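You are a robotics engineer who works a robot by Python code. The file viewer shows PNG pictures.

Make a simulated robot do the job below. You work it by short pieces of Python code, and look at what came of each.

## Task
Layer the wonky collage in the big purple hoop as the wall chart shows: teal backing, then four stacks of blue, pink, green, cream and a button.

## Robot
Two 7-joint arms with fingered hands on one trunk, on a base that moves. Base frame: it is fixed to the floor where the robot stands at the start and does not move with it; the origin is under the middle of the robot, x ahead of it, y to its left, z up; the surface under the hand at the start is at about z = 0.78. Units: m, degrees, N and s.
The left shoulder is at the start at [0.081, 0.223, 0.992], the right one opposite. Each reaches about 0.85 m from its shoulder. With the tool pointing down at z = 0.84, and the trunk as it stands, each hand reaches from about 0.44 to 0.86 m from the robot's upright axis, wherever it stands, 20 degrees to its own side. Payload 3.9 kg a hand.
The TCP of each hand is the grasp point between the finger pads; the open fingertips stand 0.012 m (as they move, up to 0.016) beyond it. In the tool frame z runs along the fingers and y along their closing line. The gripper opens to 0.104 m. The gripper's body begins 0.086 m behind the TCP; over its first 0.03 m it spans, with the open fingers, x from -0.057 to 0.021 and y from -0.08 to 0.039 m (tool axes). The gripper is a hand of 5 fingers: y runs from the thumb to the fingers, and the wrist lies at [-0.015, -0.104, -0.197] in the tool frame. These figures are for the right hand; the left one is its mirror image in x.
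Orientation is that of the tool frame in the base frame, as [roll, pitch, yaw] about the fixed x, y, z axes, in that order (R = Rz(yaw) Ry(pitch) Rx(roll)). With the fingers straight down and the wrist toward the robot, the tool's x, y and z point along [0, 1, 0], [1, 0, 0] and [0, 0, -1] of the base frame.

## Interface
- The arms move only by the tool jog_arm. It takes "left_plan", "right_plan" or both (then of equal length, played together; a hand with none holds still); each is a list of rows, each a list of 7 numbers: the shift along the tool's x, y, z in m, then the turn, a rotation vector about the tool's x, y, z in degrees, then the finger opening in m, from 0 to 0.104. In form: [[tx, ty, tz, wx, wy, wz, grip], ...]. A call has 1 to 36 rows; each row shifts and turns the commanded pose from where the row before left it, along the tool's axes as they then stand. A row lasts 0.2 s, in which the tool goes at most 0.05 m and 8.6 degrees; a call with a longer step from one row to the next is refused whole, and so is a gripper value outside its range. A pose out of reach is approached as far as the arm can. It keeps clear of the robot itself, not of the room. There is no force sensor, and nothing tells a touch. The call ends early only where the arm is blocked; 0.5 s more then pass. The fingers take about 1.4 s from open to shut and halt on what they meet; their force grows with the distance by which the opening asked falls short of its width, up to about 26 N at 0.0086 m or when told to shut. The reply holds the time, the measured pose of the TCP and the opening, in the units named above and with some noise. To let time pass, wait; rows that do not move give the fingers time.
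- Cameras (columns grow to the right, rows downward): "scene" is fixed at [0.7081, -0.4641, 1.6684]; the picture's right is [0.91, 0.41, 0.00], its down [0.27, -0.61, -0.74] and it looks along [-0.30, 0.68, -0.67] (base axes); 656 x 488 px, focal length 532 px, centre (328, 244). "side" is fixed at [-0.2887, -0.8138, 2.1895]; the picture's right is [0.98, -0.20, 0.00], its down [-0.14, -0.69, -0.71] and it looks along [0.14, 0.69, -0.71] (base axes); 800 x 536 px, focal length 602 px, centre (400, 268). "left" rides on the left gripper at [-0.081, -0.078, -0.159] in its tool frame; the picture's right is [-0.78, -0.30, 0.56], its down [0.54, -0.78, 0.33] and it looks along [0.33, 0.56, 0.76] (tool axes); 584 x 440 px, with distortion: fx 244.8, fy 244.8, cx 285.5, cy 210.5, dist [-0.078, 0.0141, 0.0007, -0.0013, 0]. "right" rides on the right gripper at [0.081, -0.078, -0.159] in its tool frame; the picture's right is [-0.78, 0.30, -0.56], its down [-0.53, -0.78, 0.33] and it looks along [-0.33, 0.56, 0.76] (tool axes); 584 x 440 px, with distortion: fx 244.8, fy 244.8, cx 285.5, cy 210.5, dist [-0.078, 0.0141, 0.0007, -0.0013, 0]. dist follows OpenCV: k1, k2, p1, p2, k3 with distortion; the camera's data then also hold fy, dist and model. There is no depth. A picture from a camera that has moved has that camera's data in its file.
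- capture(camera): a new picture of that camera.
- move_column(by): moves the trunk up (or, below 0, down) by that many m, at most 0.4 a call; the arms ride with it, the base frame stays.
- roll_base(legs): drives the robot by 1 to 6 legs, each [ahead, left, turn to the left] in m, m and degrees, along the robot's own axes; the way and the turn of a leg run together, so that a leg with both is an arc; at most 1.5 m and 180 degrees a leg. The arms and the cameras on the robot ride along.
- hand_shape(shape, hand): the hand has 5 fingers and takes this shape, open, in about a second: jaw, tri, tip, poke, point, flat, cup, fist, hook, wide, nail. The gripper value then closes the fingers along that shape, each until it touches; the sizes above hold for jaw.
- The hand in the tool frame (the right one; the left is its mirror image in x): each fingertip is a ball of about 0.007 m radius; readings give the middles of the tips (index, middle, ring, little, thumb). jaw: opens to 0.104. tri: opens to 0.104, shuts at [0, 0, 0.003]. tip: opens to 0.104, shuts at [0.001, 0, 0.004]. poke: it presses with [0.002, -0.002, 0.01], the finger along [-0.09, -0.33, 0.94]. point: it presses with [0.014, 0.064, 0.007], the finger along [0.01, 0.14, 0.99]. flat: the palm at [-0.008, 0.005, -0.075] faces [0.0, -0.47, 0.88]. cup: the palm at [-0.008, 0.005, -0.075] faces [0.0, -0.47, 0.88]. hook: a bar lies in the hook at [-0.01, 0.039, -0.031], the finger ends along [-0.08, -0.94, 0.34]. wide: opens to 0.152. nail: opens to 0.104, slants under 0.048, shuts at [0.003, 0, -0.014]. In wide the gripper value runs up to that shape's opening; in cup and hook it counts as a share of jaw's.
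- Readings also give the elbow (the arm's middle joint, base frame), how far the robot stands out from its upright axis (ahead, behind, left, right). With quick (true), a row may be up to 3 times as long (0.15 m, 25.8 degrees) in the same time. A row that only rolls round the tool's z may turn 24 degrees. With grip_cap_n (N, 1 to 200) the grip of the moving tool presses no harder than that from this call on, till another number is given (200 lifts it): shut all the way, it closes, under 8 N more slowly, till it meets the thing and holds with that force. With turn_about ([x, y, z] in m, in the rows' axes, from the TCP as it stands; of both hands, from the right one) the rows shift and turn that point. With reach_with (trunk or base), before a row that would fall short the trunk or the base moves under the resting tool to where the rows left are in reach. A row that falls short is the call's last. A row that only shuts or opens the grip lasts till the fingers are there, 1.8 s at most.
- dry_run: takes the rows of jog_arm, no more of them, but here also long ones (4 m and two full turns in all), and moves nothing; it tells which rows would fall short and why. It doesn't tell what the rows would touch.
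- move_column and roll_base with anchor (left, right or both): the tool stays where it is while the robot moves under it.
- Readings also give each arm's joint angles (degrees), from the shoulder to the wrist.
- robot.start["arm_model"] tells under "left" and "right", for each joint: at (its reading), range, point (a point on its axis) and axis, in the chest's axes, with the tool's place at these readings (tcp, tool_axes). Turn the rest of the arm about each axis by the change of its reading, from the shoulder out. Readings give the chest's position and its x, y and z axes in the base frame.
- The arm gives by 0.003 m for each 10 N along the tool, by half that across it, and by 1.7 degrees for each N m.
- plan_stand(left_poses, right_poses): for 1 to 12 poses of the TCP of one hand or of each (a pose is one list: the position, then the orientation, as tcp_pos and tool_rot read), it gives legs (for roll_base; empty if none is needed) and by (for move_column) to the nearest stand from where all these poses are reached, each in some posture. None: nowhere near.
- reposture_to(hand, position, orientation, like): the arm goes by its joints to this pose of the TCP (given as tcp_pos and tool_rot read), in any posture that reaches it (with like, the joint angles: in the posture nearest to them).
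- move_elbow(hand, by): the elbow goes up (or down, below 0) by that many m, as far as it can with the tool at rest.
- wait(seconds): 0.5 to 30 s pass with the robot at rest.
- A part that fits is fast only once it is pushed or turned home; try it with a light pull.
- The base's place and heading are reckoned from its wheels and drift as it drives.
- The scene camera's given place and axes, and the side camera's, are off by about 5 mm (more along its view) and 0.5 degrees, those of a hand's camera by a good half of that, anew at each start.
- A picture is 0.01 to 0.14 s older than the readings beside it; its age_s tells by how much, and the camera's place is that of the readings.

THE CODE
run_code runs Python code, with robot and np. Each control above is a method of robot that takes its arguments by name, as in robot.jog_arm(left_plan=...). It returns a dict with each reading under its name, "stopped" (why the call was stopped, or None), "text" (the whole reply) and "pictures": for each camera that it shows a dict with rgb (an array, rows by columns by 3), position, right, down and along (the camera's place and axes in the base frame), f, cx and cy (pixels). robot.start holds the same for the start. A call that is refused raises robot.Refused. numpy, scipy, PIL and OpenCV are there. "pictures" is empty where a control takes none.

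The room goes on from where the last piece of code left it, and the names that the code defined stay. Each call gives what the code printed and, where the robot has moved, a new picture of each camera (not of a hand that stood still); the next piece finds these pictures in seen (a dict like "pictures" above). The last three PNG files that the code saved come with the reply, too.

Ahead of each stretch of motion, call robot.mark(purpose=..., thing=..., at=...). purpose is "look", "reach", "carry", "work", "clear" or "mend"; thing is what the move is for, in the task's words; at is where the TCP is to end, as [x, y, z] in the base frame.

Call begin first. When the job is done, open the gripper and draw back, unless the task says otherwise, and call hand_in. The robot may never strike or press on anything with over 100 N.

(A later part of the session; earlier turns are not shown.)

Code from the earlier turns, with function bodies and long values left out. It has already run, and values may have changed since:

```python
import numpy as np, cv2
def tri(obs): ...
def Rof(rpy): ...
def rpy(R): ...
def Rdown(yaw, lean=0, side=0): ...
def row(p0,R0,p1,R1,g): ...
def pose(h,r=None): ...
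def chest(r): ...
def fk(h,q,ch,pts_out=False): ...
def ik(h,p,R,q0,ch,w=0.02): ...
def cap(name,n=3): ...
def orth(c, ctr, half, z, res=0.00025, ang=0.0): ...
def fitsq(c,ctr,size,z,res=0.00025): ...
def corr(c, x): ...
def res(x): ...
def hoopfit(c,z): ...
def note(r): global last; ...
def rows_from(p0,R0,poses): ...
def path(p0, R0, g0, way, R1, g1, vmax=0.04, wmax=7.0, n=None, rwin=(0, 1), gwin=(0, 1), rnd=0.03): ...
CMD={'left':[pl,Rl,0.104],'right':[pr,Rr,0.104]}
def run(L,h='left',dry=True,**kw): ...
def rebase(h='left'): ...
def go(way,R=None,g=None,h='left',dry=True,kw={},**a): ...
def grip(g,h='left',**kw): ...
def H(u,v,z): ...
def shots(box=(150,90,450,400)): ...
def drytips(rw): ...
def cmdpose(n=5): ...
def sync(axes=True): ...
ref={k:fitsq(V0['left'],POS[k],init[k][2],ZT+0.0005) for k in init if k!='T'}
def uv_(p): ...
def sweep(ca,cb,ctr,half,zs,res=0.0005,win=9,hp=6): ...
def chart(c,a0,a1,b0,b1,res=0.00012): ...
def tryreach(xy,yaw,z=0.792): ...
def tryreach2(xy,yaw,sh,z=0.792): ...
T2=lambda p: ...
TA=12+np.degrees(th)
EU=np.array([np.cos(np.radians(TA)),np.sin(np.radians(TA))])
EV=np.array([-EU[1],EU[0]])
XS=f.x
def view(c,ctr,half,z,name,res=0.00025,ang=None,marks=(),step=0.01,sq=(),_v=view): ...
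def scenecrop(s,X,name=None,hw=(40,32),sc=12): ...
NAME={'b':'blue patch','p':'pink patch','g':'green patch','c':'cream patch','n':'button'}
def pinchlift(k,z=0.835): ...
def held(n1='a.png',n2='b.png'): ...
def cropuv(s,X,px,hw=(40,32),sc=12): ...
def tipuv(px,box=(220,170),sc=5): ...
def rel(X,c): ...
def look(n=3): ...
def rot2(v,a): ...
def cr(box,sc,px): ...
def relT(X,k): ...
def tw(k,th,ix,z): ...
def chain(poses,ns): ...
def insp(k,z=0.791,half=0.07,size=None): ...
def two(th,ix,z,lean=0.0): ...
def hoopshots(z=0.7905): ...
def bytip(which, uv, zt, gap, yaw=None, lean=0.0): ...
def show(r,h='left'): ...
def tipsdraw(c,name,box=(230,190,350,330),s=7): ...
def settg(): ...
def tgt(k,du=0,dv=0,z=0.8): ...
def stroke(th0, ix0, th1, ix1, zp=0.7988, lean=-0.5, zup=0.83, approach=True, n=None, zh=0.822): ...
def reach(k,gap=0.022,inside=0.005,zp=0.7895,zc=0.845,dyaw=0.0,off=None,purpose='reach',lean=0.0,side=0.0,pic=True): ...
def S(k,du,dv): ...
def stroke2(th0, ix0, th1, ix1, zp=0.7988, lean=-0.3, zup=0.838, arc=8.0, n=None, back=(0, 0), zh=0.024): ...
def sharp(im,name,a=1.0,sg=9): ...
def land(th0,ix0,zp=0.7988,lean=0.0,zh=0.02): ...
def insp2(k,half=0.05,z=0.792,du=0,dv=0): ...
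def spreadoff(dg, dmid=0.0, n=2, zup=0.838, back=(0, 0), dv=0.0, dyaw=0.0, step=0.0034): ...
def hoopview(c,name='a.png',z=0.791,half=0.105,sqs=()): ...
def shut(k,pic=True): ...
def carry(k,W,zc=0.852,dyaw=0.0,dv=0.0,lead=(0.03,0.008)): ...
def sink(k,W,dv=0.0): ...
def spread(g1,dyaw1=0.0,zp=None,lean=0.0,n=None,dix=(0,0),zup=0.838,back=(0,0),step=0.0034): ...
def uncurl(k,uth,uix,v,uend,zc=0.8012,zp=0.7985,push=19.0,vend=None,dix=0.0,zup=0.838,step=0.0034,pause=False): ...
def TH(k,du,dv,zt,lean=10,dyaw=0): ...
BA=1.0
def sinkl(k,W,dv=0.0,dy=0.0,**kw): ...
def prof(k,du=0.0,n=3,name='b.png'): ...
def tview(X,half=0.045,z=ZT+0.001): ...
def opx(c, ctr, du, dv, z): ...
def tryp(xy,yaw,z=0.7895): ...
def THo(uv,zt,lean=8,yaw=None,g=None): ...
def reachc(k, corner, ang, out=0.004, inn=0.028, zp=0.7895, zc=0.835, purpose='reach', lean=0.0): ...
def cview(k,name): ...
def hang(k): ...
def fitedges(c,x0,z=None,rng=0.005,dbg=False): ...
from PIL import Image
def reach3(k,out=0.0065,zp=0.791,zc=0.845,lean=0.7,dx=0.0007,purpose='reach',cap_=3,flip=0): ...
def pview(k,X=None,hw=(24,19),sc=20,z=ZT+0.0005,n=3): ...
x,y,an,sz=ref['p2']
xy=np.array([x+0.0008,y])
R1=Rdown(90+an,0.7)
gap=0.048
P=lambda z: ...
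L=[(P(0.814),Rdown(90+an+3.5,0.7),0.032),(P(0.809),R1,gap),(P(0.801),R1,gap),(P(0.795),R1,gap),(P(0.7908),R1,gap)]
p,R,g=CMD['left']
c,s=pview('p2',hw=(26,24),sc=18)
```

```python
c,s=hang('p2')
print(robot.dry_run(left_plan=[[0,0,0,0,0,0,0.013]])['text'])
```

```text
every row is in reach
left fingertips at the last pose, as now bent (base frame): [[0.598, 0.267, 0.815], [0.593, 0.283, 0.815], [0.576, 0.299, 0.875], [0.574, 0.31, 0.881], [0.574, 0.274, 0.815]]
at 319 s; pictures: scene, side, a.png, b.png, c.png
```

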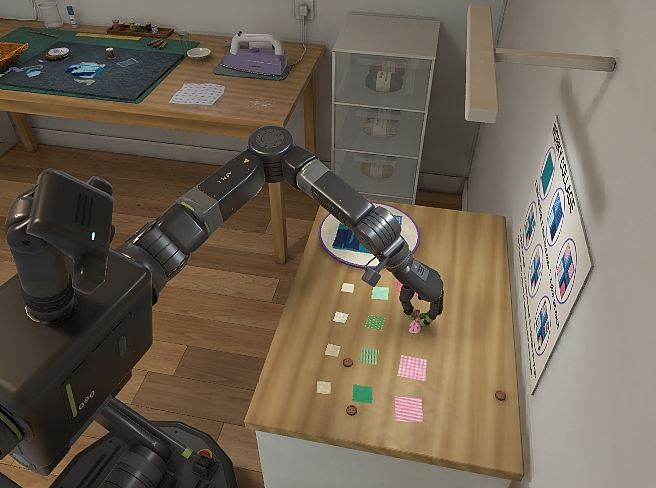

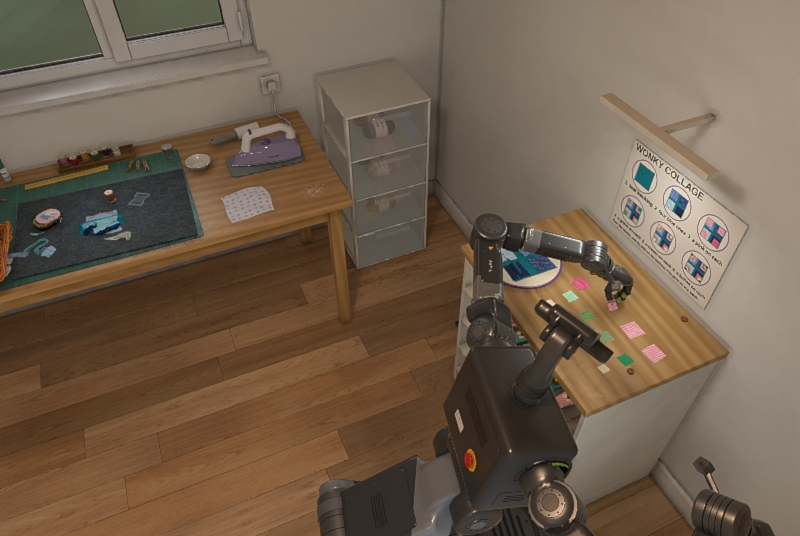

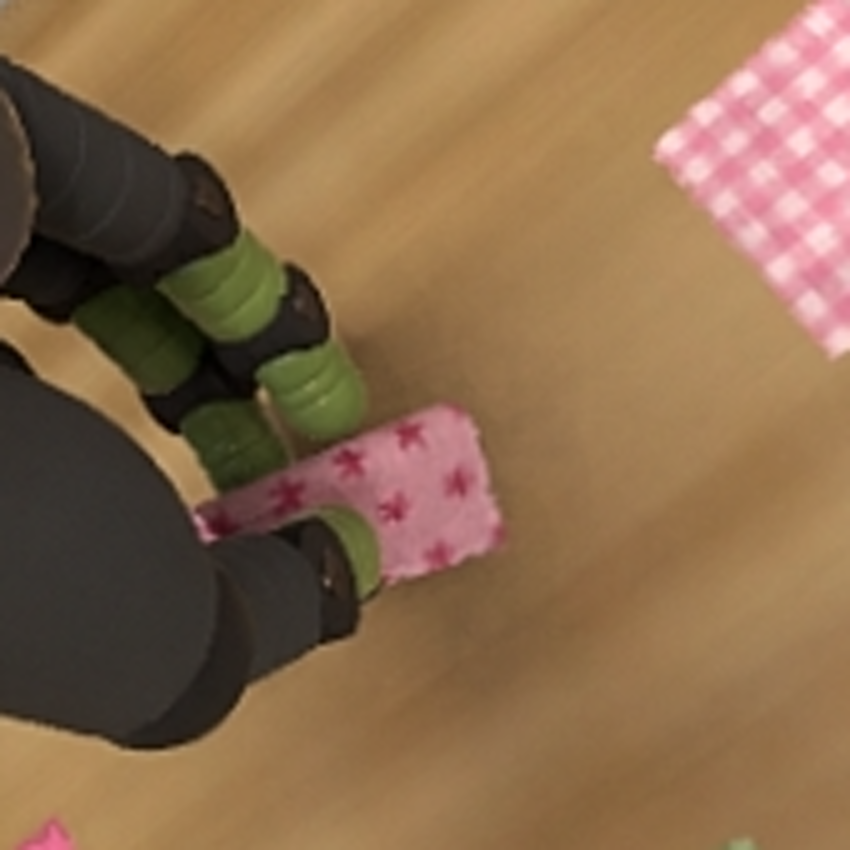

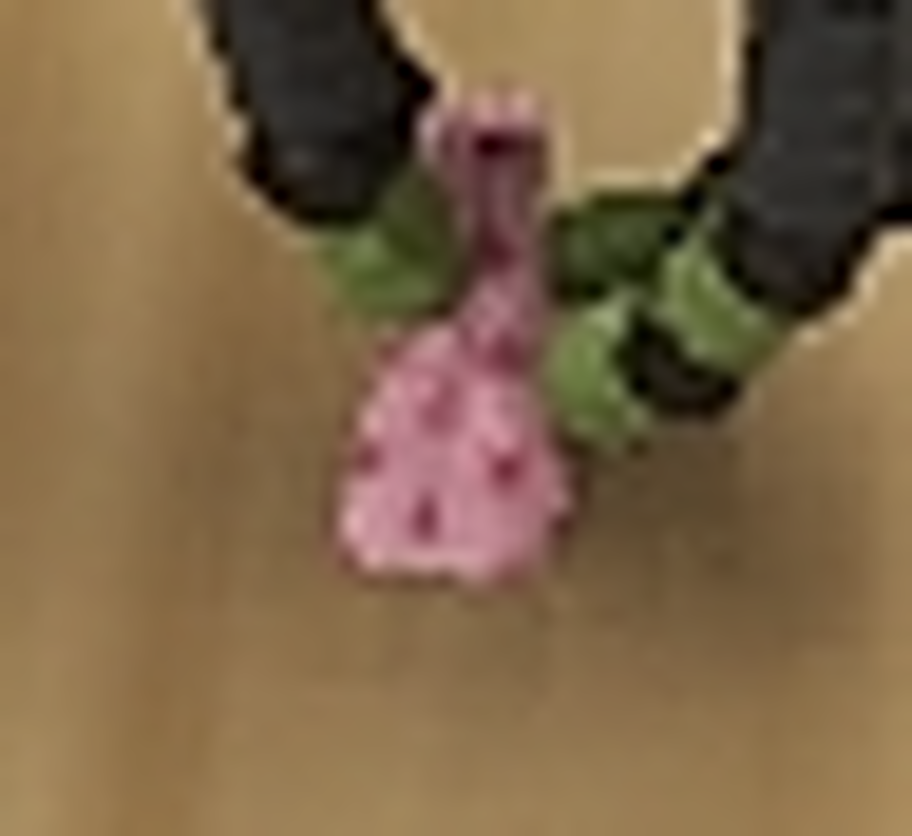

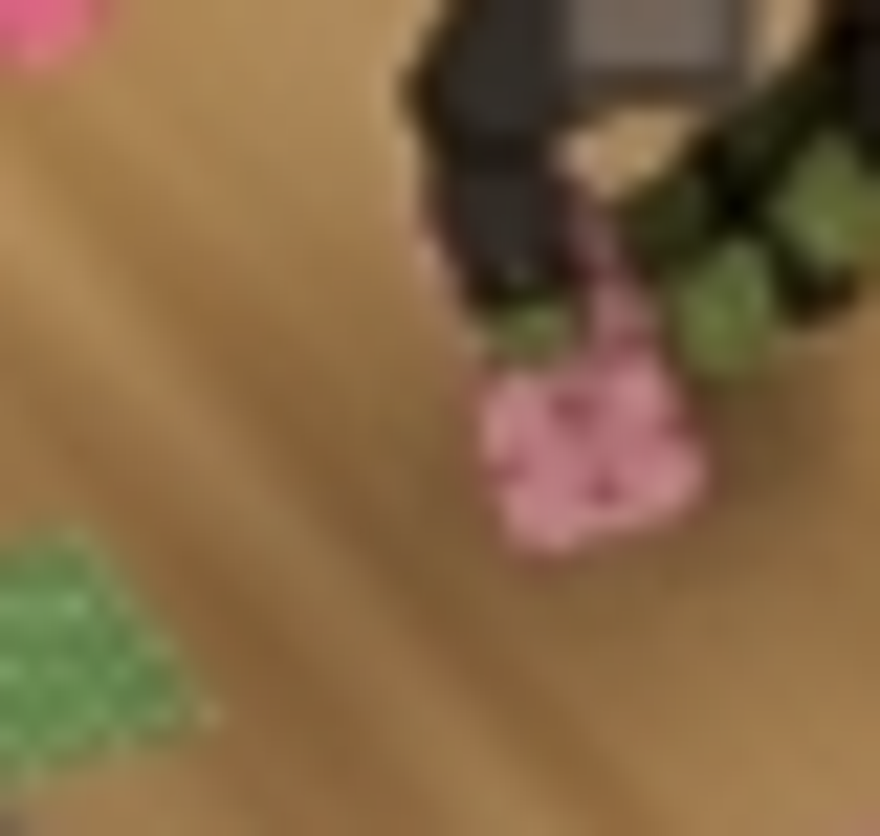

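```python
sc_=corr(s,XS); Xc=c['tcp']-[0,0,0.028]
def T2(hp,sp,box=(230,160),hs=5,X=Xc,hw=(24,22),sc=19):
    o=tri([(c,tipuv(hp,box,hs)),(sc_,cropuv(s,X,sp,hw,sc))]); P=o[0] if isinstance(o,tuple) else o
    return np.round(c['R'].T@(np.array(P)-c['tcp'])*1000,1),(o[1] if isinstance(o,tuple) else None)
print('crest right',T2((455,408),(450,572)))
print('crest left',T2((200,512),(495,105)))
print('near-right corner',T2((503,540),(345,520)))
print('star crest2',T2((412,432),(505,465)),T2((412,432),(425,515)))
```

```text
crest right (array([-24.2,   4.7,  19.5]), [array([3.1, 0.9]), array([ 1. , -0.8])])
crest left (array([  8.2,  -3.8, -17.1]), [array([-0., -0.]), array([0., 0.])])
near-right corner (array([-15.4, -11.4,  31.5]), [array([-1.8, -0.7]), array([-0.6,  0.4])])
star crest2 (array([-14.5,   5.6,  15.3]), [array([-0.8, -0.2]), array([-0.2,  0.2])]) (array([-19. ,   1.5,  15. ]), [array([5.4, 1.3]), array([ 1.6, -1.4])])
at 319 s; pictures: none, as the robot has not moved
```

```python
c0=look(3)
r=note(robot.wait(seconds=2.5)); show(r)
c1=look(3)
A=np.hstack([cv2.resize(x['rgb'][210:300,250:350],None,fx=6,fy=6,interpolation=cv2.INTER_CUBIC) for x in (c0,c1)])
Image.fromarray(A).save('a.png')
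```

```text
t 321.2 stop None tcp [0.5854 0.2747 0.8178] err [-1.   0.8 -1. ] rot [179.4, -0.2, 93.7] gap 0.0095 ix [-7.0, 11.7, 2.4] mid [8.3, 8.0, 3.5] th [-0.5, -12.2, 3.3]
at 321 s; pictures: scene, side, a.png
```

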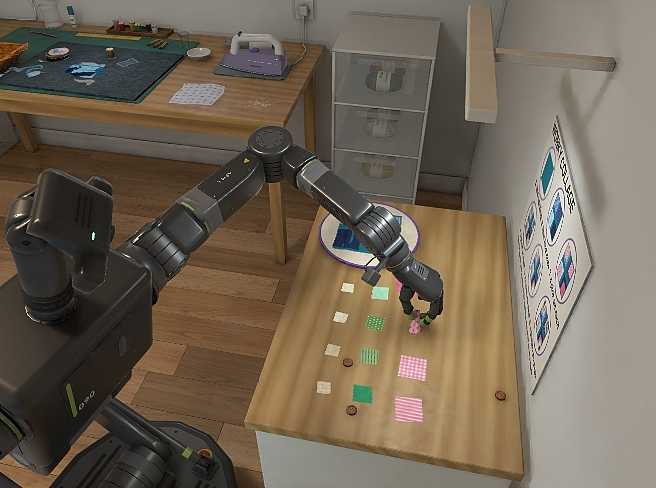

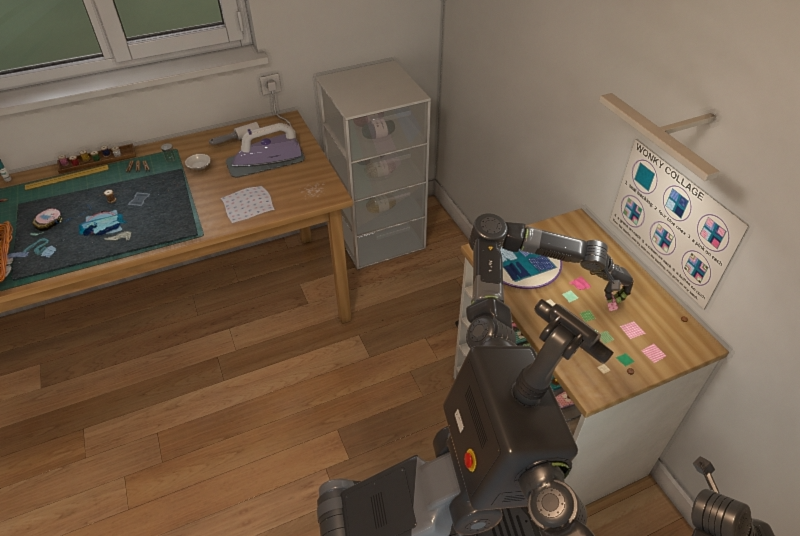

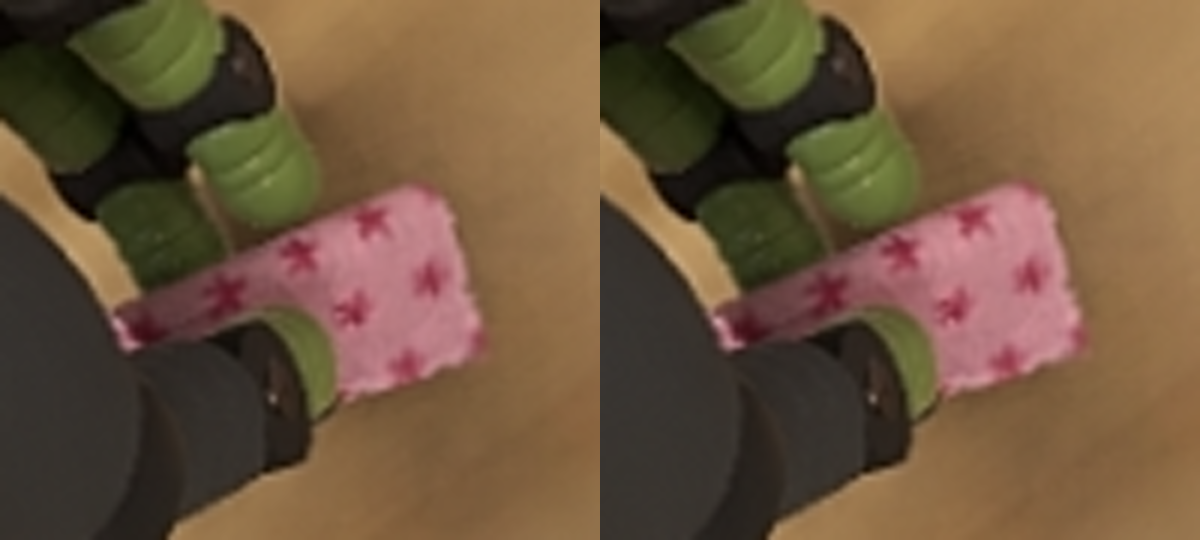

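```python
p,R,g=CMD['left']; R1=Rdown(90+TA+BA+6,0.7)
robot.mark(purpose='carry',thing=NAME['p'],at=[float(v) for v in tgt('p1',0,0,0.812)])
a=tgt('p1',0,-0.012,0.834); b=tgt('p1',0.012,-0.03,0.848)
L=path(p,R,g,[[p[0]-0.015,p[1]+0.012,0.848],b,a],R1,g,rwin=(0.1,0.8),vmax=0.032)
print(len(L)); run(L)
c=look(3); s=cap('scene',4)
view(c,tgt('p1'),0.05,0.792,'a.png',res=0.05/440,sq=[(*tgt('p1')[:2],TA+BA,0.0517)],marks=[c['tcp']])
scenecrop(s,tgt('p1',0,0,0.812),'b.png',hw=(26,24),sc=18); tipsdraw(c,'c.png',box=(230,170,370,330),s=6)
```

```text
14
t 324.5 stop None tcp [0.3428 0.4563 0.8355] err [-3.   2.   1.5] rot [179.4, 0.2, 108.9] gap 0.0095 ix [-7.0, 11.7, 2.4] mid [8.3, 8.0, 3.5] th [-0.5, -12.2, 3.3]
at 325 s; pictures: scene, left, side, a.png, b.png, c.png
```

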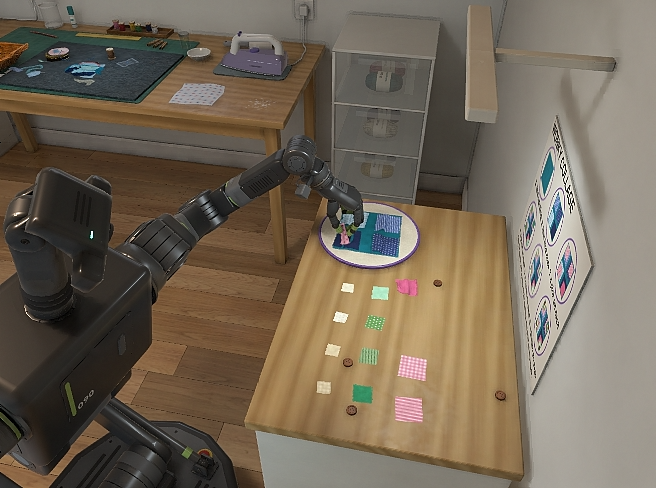

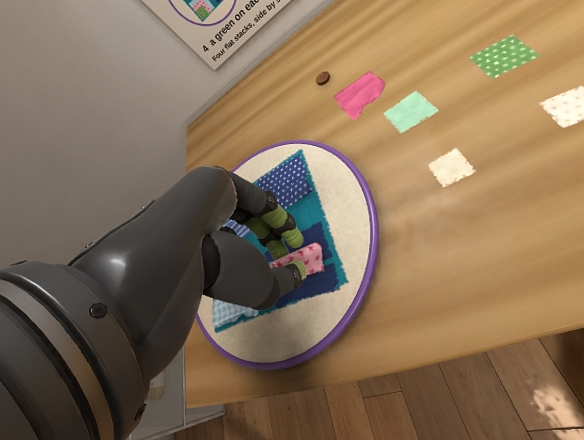

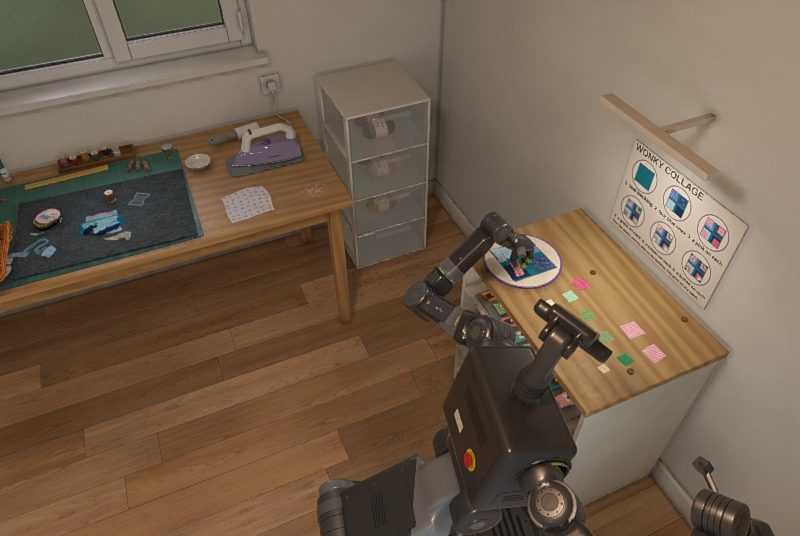

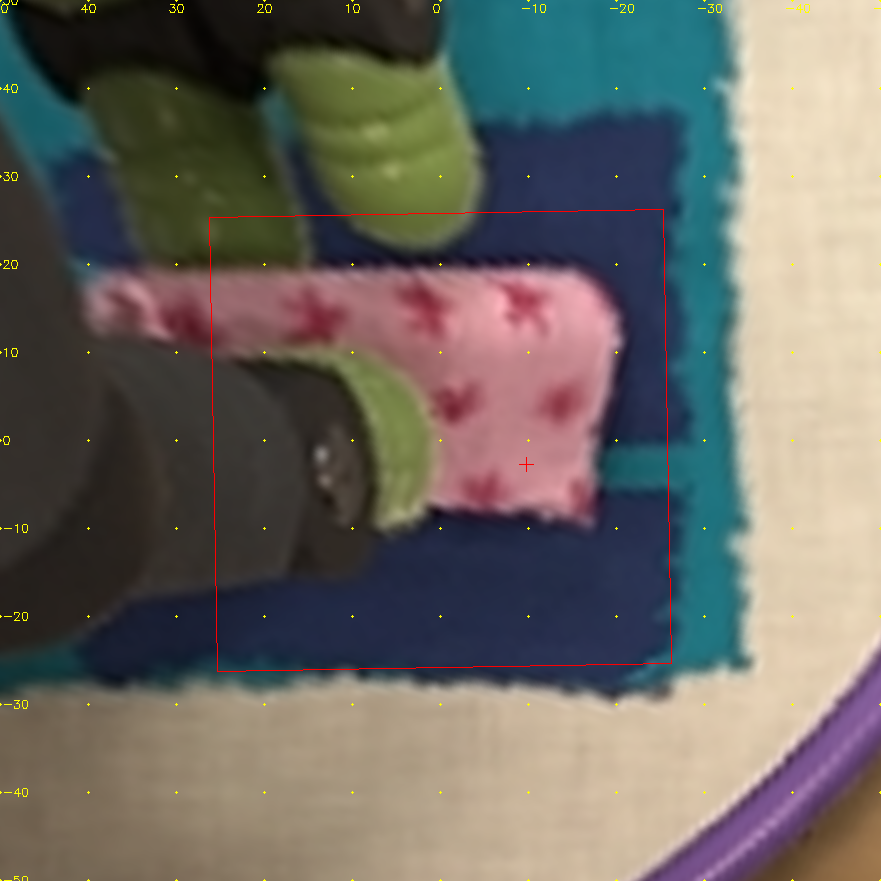

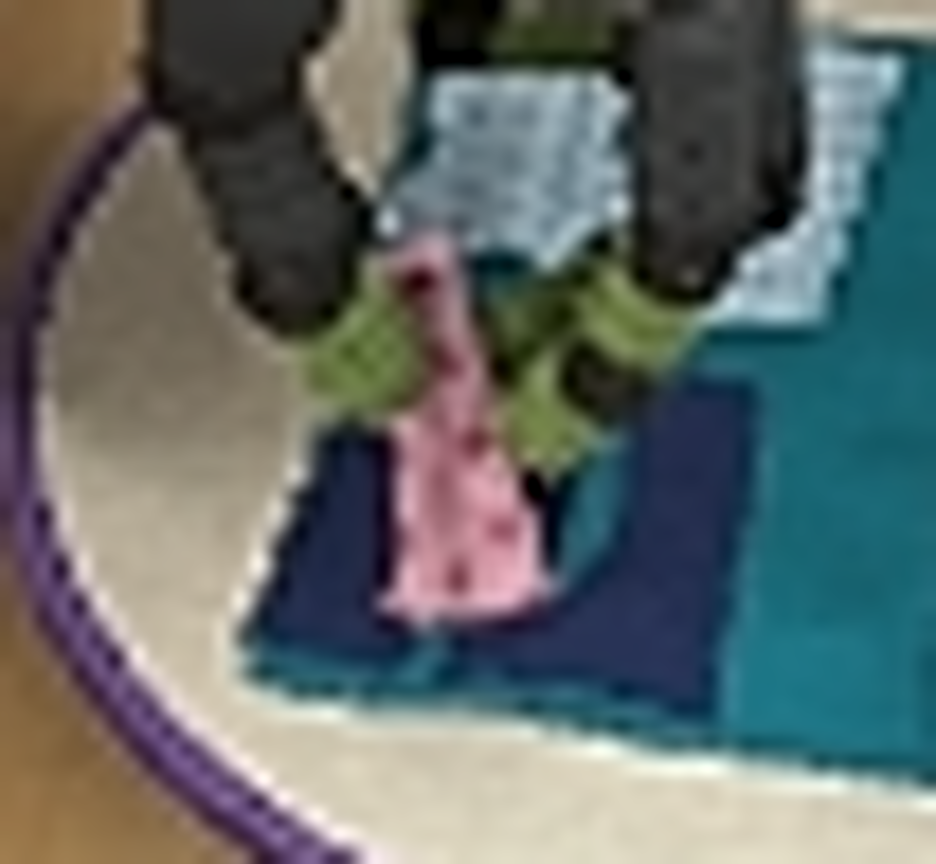

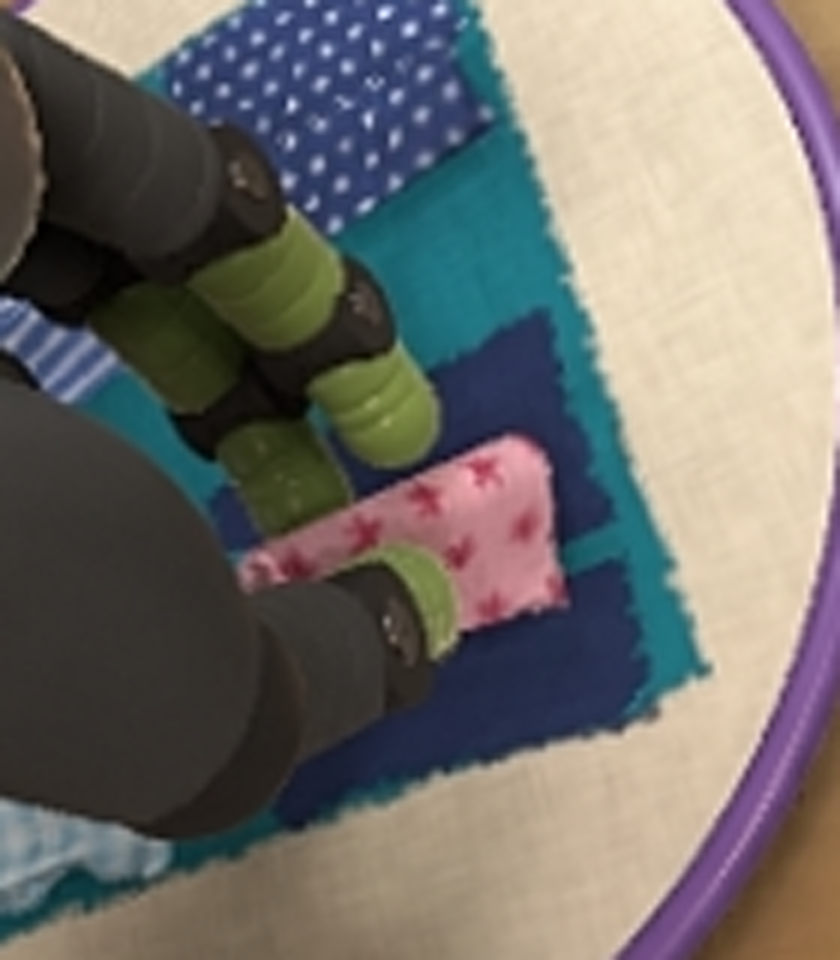

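```python
sc_=corr(s,XS); Xc=tgt('p1',0,0,0.812)
def T2(hp,sp,box=(230,170),hs=6,X=None,hw=(26,24),sc=18,k='p1'):
    X=Xc if X is None else X
    P,e=tri([(c,tipuv(hp,box,hs)),(corr(s,XS),cropuv(s,X,sp,hw,sc))])
    return 'tool',np.round(c['R'].T@(np.array(P)-c['tcp'])*1000,1),'rel',relT(P,k),e
print('crest right',T2((530,440),(460,618)))
print('crest left',T2((248,570),(420,245)))
print('near-right corner',T2((568,605),(380,605)))
print('star end',T2((485,472),(460,580)))
print('star 2',T2((425,497),(505,525)),T2((425,497),(480,440)))
print('navy corner near right',T2((655,712),(242,650)))
print('navy corner far right',T2((550,312),(715,715)))
print(relT(c['tcp'],'p1'),relT(c['position'],'p1'))
```

```text
crest right ('tool', array([-19.1,   6.7,  27.9]), 'rel', array([  6.7, -27.9,  16.5]), [array([4.2, 2.3]), array([ 1.3, -1.1])])
crest left ('tool', array([ 11. ,  -3.7, -10. ]), 'rel', array([-7.8,  0.8, 54.2]), [array([1.5, 0.6]), array([ 0.3, -0.4])])
near-right corner ('tool', array([-6.7, -8.5, 41.6]), 'rel', array([ -9.8, -17.5,   2.6]), [array([-0.5, -0.3]), array([-0.2,  0.1])])
star end ('tool', array([-10.8,   6.1,  28.2]), 'rel', array([  5.1, -19.8,  16.2]), [array([4.2, 2.3]), array([ 1.3, -1.1])])
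star 2 ('tool', array([ 1.5, 10.2, 30.1]), 'rel', array([ 7.6, -7. , 14.3]), [array([2.4, 1.2]), array([ 0.7, -0.7])]) ('tool', array([-3.9,  4.8, 13.1]), 'rel', array([  2.7, -13. ,  31.2]), [array([-0.4, -0.2]), array([-0.1,  0.1])])
navy corner near right ('tool', array([-10.8, -26.9,  47.3]), 'rel', array([-27.5, -23.9,  -3.3]), [array([-0.1, -0.1]), array([-0.1,  0. ])])
navy corner far right ('tool', array([-21.3,  38.1,  46. ]), 'rel', array([ 38.3, -26.3,  -1.3]), [array([-1.1, -0.6]), array([-0.4,  0.3])])
[-2.7 -9.7 44.2] [-71.1 -98.9 202.7]
at 325 s; pictures: none, as the robot has not moved
```

```python
R1=Rdown(90+TA+BA+16,0.7); g=CMD['left'][2]
W=[(2,-15,0.8335,12),(3,-16,0.8302,16),(3,-10,0.8272,16),(3,-4,0.823,16),(3,0.8,0.8178,16),(3,4,0.8125,16)]
run([(np.array(tgt('p1',du/1000,dv/1000,z)),Rdown(90+TA+BA+dy,0.7),g) for du,dv,z,dy in W])
def sview(k,z=0.805,half=0.05,size=None,zv=0.792,hw=(24,20),sc=20):
    c=look(3); s=cap('scene',4); size=size or {'p':0.0517,'g':0.037,'c':0.0265,'n':0.02}[k[0]]
    view(c,tgt(k),half,zv,'a.png',res=half/440,sq=[(*tgt(k)[:2],TA+BA,size)],marks=[c['tcp']]+[c['tcp']+c['R']@c['tips'][i] for i in (0,1,4)])
    scenecrop(s,tgt(k,0,0,z),'b.png',hw=hw,sc=sc); print('tcp rel',relT(c['tcp'],k)); return c,s
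c,s=sview('p1'); tipsdraw(c,'c.png',box=(230,170,370,330),s=6)
```

```text
t 327.0 stop None tcp [0.3449 0.471  0.8128] err [-0.3  0.4  0.3] rot [179.4, 0.2, 118.8] gap 0.0127 ix [-8.0, 14.4, 3.8] mid [8.3, 13.7, 3.9] th [0.5, -15.0, 2.9]
tcp rel [ 2.7  4.2 21.5]
at 327 s; pictures: scene, left, side, a.png, b.png, c.png
```

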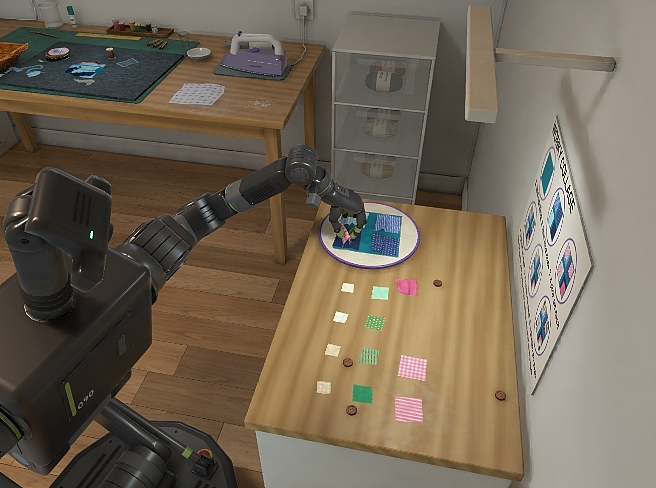

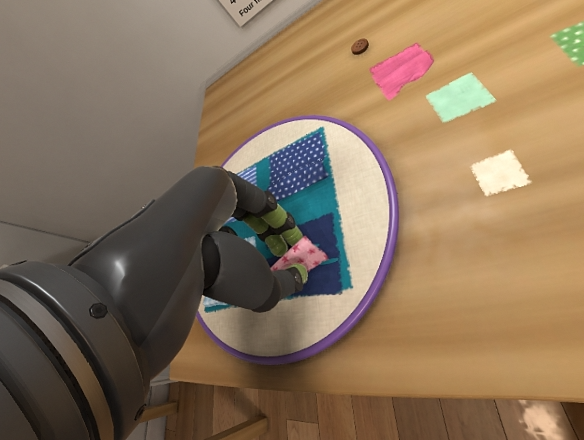

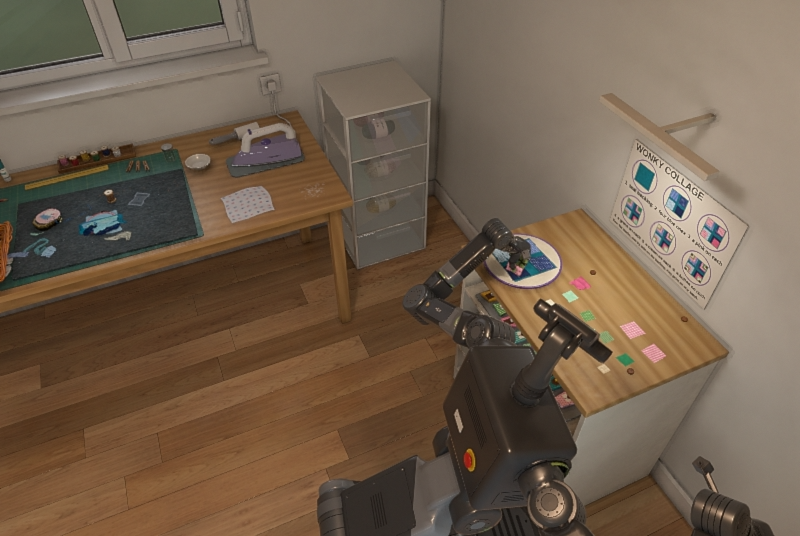

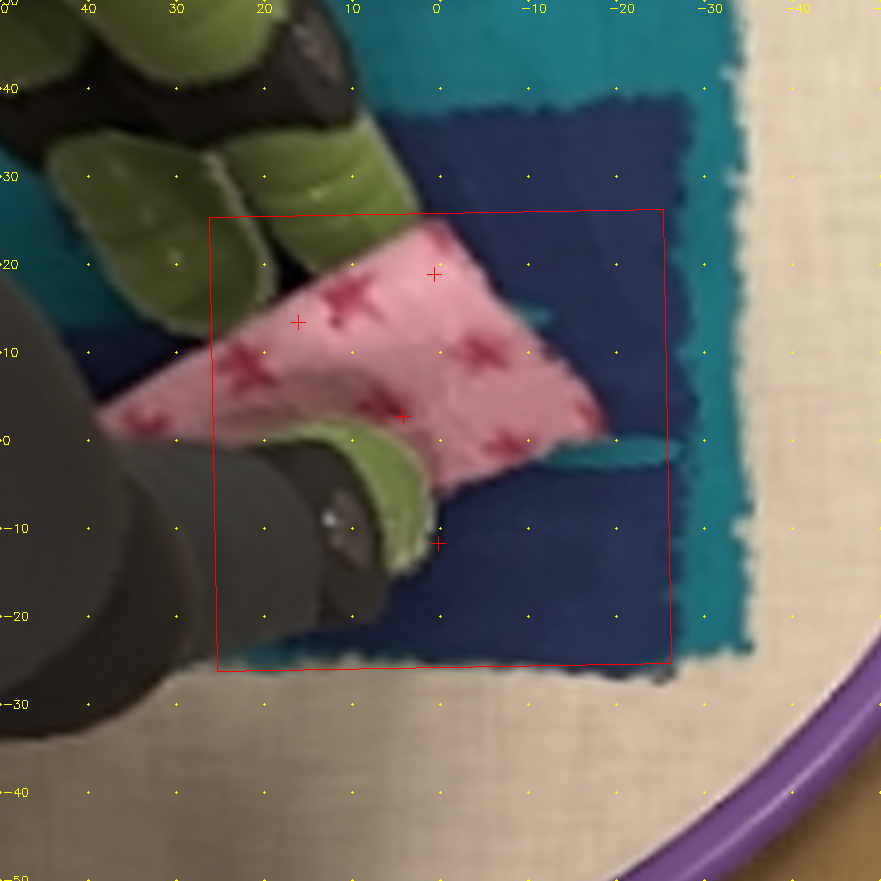

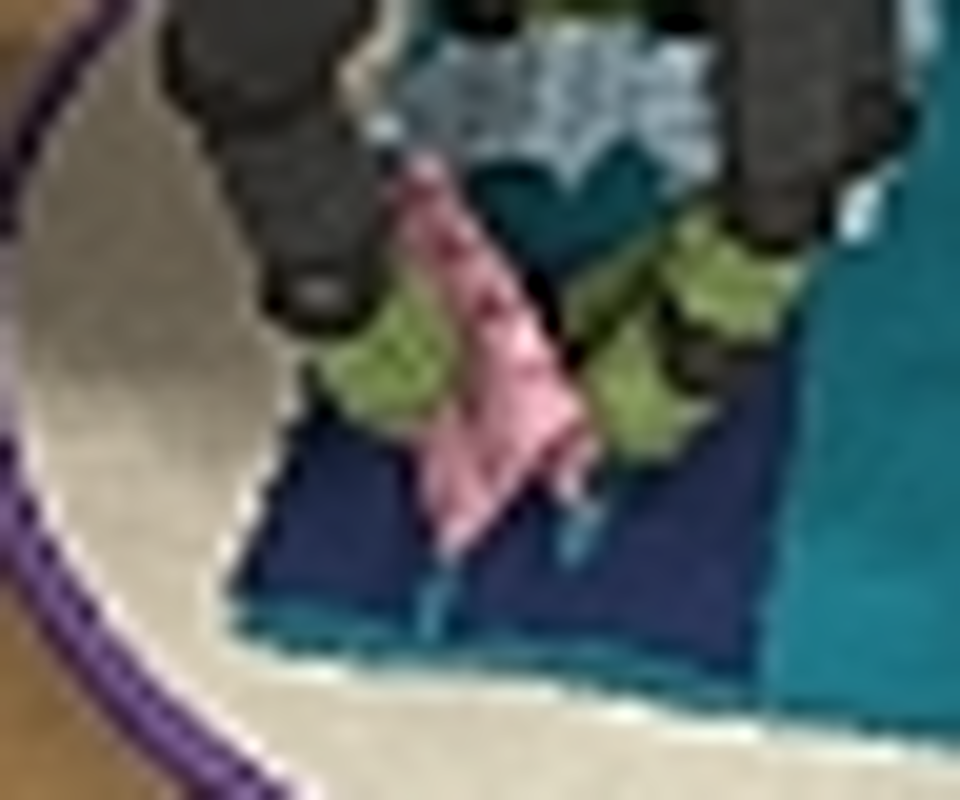

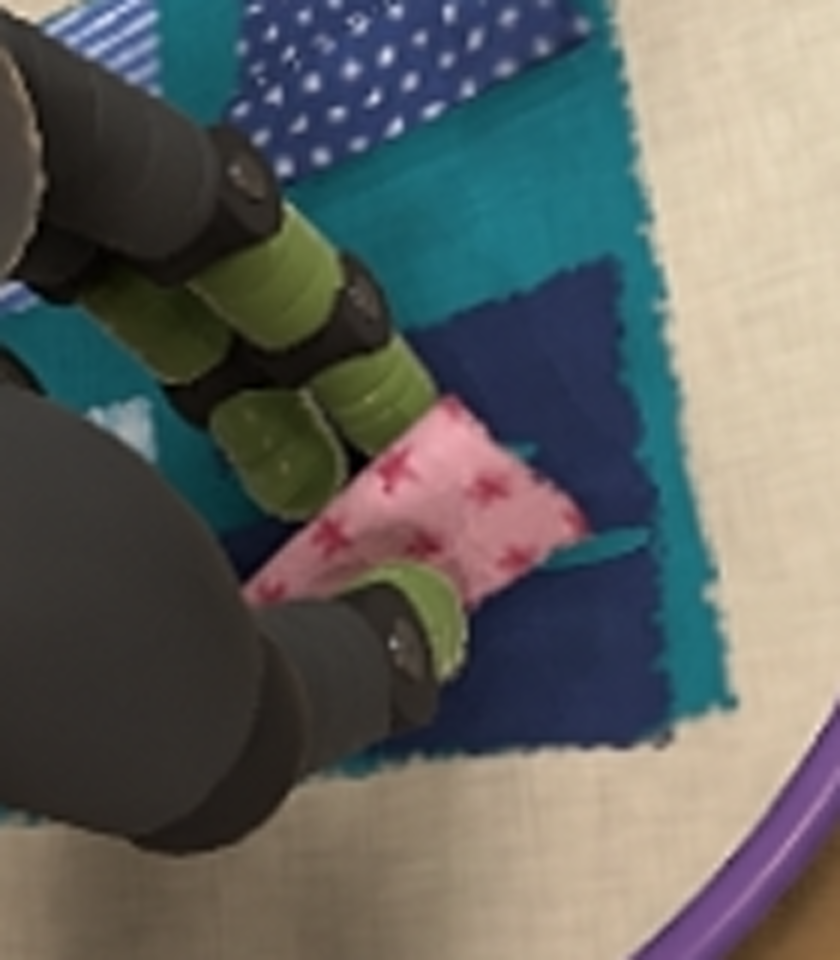

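```python
Xc=tgt('p1',0,0,0.805); kw=dict(hw=(24,20),sc=20)
print('crest right',T2((452,400),(585,420),**kw))
print('near-right corner',T2((590,530),(450,560),**kw))
print('star crest 2',T2((392,470),(520,375),**kw),T2((392,470),(490,305),**kw))
print('star crest 3',T2((330,537),(490,305),**kw),T2((330,537),(450,245),**kw))
print('navy corner near right',T2((672,735),(230,598),**kw))
print('navy corner far right',T2((617,255),(757,665),**kw))
print('streak',T2((650,537),(428,635),**kw))
```

```text
crest right ('tool', array([-19.7,   6.3,  -3.6]), 'rel', array([ 14.4, -12.8,  25.2]), [array([-0.2, -0.2]), array([-0.1,  0.1])])
near-right corner ('tool', array([-23.5, -10.6,  14.6]), 'rel', array([ -0.3, -21.4,   6.8]), [array([-0.2, -0.2]), array([-0.1,  0.1])])
star crest 2 ('tool', array([-9.8,  0.4, -4.3]), 'rel', array([ 5.9, -5.1, 25.8]), [array([1.4, 1. ]), array([ 0.4, -0.4])]) ('tool', array([-15.6,  -5.4, -19.3]), 'rel', array([  1.8, -12.4,  40.8]), [array([-0.6, -0.4]), array([-0.1,  0.1])])
star crest 3 ('tool', array([ 1.7, -2.7, -5.3]), 'rel', array([-0.4,  5. , 26.7]), [array([0.4, 0.3]), array([ 0.1, -0.1])]) ('tool', array([ -6.1,  -9.4, -21.1]), 'rel', array([-4.8, -4.5, 42.5]), [array([-0.7, -0.5]), array([-0.2,  0.2])])
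navy corner near right ('tool', array([-20.6, -37.1,  21.1]), 'rel', array([-26.5, -26.4,   0. ]), [array([0.2, 0.3]), array([ 0.1, -0. ])])
navy corner far right ('tool', array([-41.6,  25. ,  19.3]), 'rel', array([ 39. , -28.3,   2.6]), [array([-0.9, -0.7]), array([-0.3,  0.3])])
streak ('tool', array([-28.5, -13.2,  22. ]), 'rel', array([ -1.3, -26.9,  -0.6]), [array([0.3, 0.3]), array([ 0.1, -0.1])])
at 327 s; pictures: none, as the robot has not moved
```

```python
p,R,g=CMD['left']
L=[(p,R,0.004)]+[(np.array(tgt('p1',du/1000,dv/1000,z)),Rdown(90+TA+BA+dy,0.7),0.004) for du,dv,z,dy in [(2,2,0.8145,10),(0.5,-1.5,0.8145,2),(-1,-5,0.8135,-5)]]
run(L,dry=False,grip_cap_n=8)
c,s=sview('p1'); tipsdraw(c,'c.png',box=(230,170,370,330),s=6)
```

```text
t 328.7 stop None tcp [0.343  0.4623 0.8147] err [-0.3  1.4  1.2] rot [179.4, 0.0, 97.6] gap 0.007 ix [-9.0, 7.1, 2.5] mid [8.7, 6.4, 2.0] th [-1.7, -5.7, 0.3]
tcp rel [-1.  -3.3 23.5]
at 329 s; pictures: scene, left, side, a.png, b.png, c.png
```

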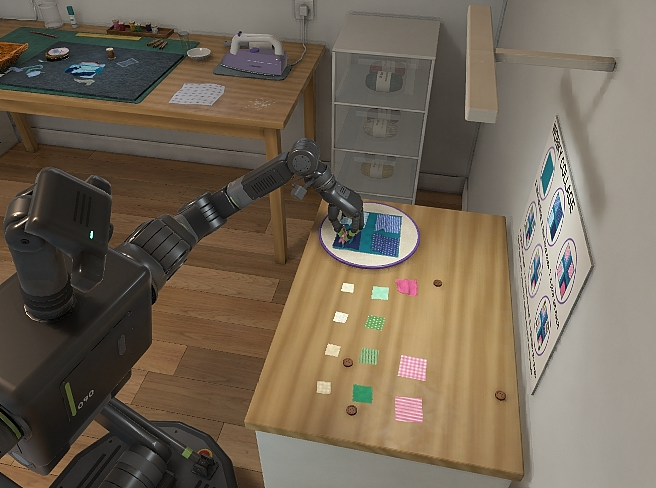

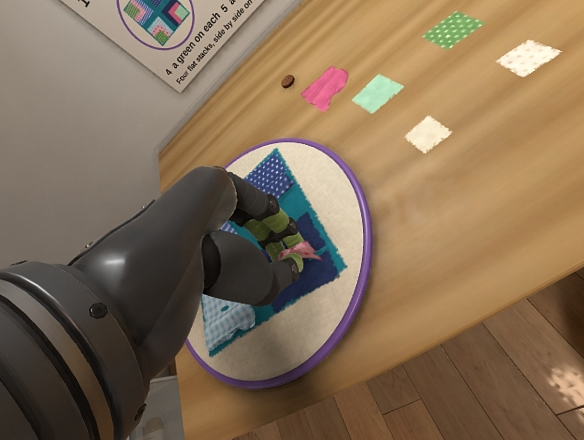

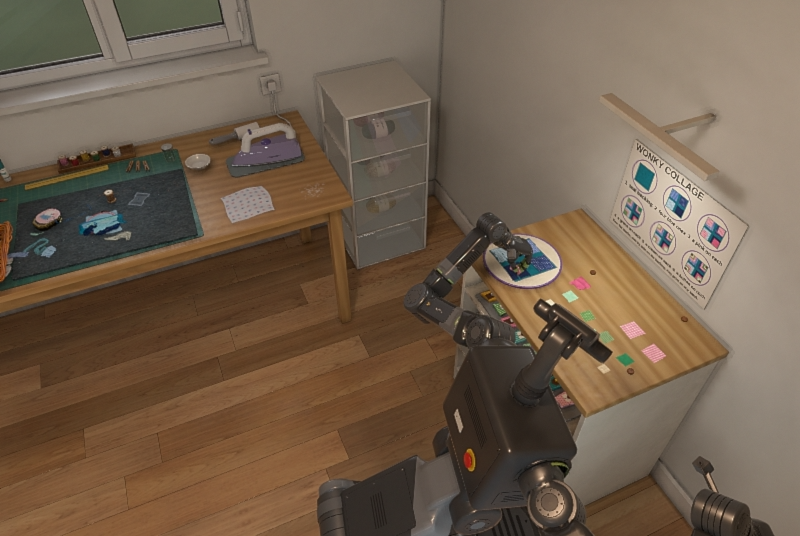

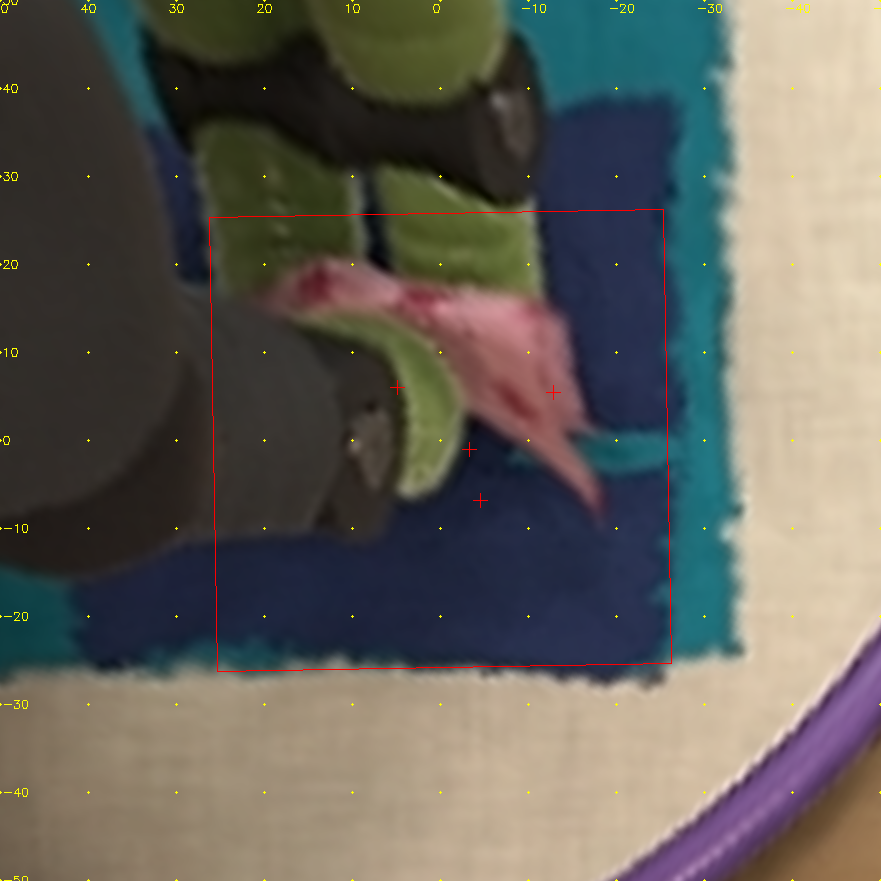

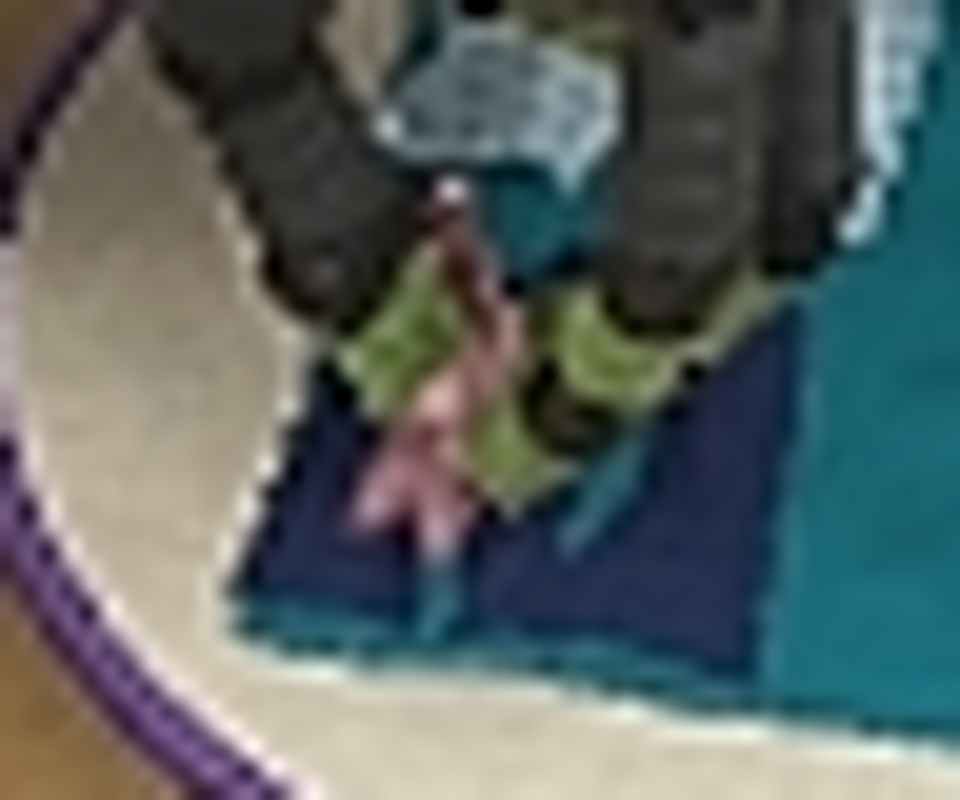

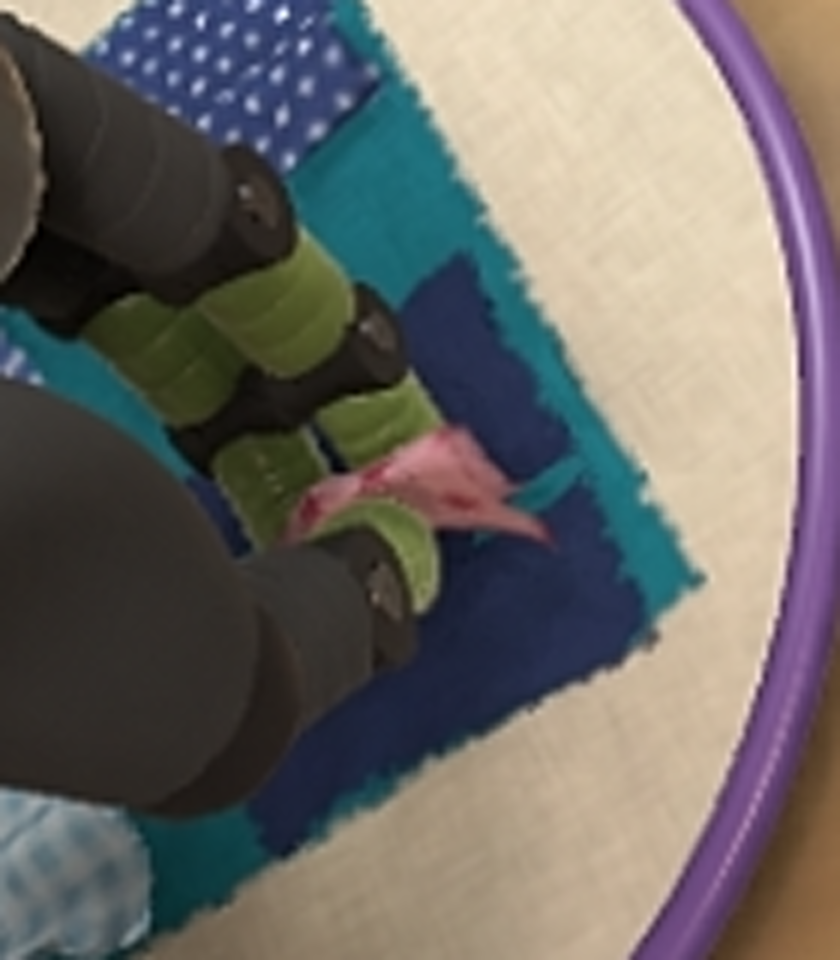

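```python
L=[(np.array(tgt('p1',du/1000,dv/1000,z)),Rdown(90+TA+BA+dy,0.7),g) for du,dv,z,dy,g in [(-0.5,-8,0.8135,-4,0.004),(0,-9,0.8122,-3,0.011)]]
run(L,dry=False,grip_cap_n=1)
c,s=sview('p1'); tipsdraw(c,'c.png',box=(230,170,370,330),s=6)
```

```text
t 329.9 stop None tcp [0.3452 0.4585 0.8136] err [0.  1.3 1.4] rot [179.5, 0.1, 99.8] gap 0.0119 ix [-8.0, 11.3, 4.2] mid [8.0, 13.0, 4.2] th [0.3, -12.8, 2.5]
tcp rel [ 0.3 -8.1 22.4]
at 330 s; pictures: scene, left, side, a.png, b.png, c.png
```

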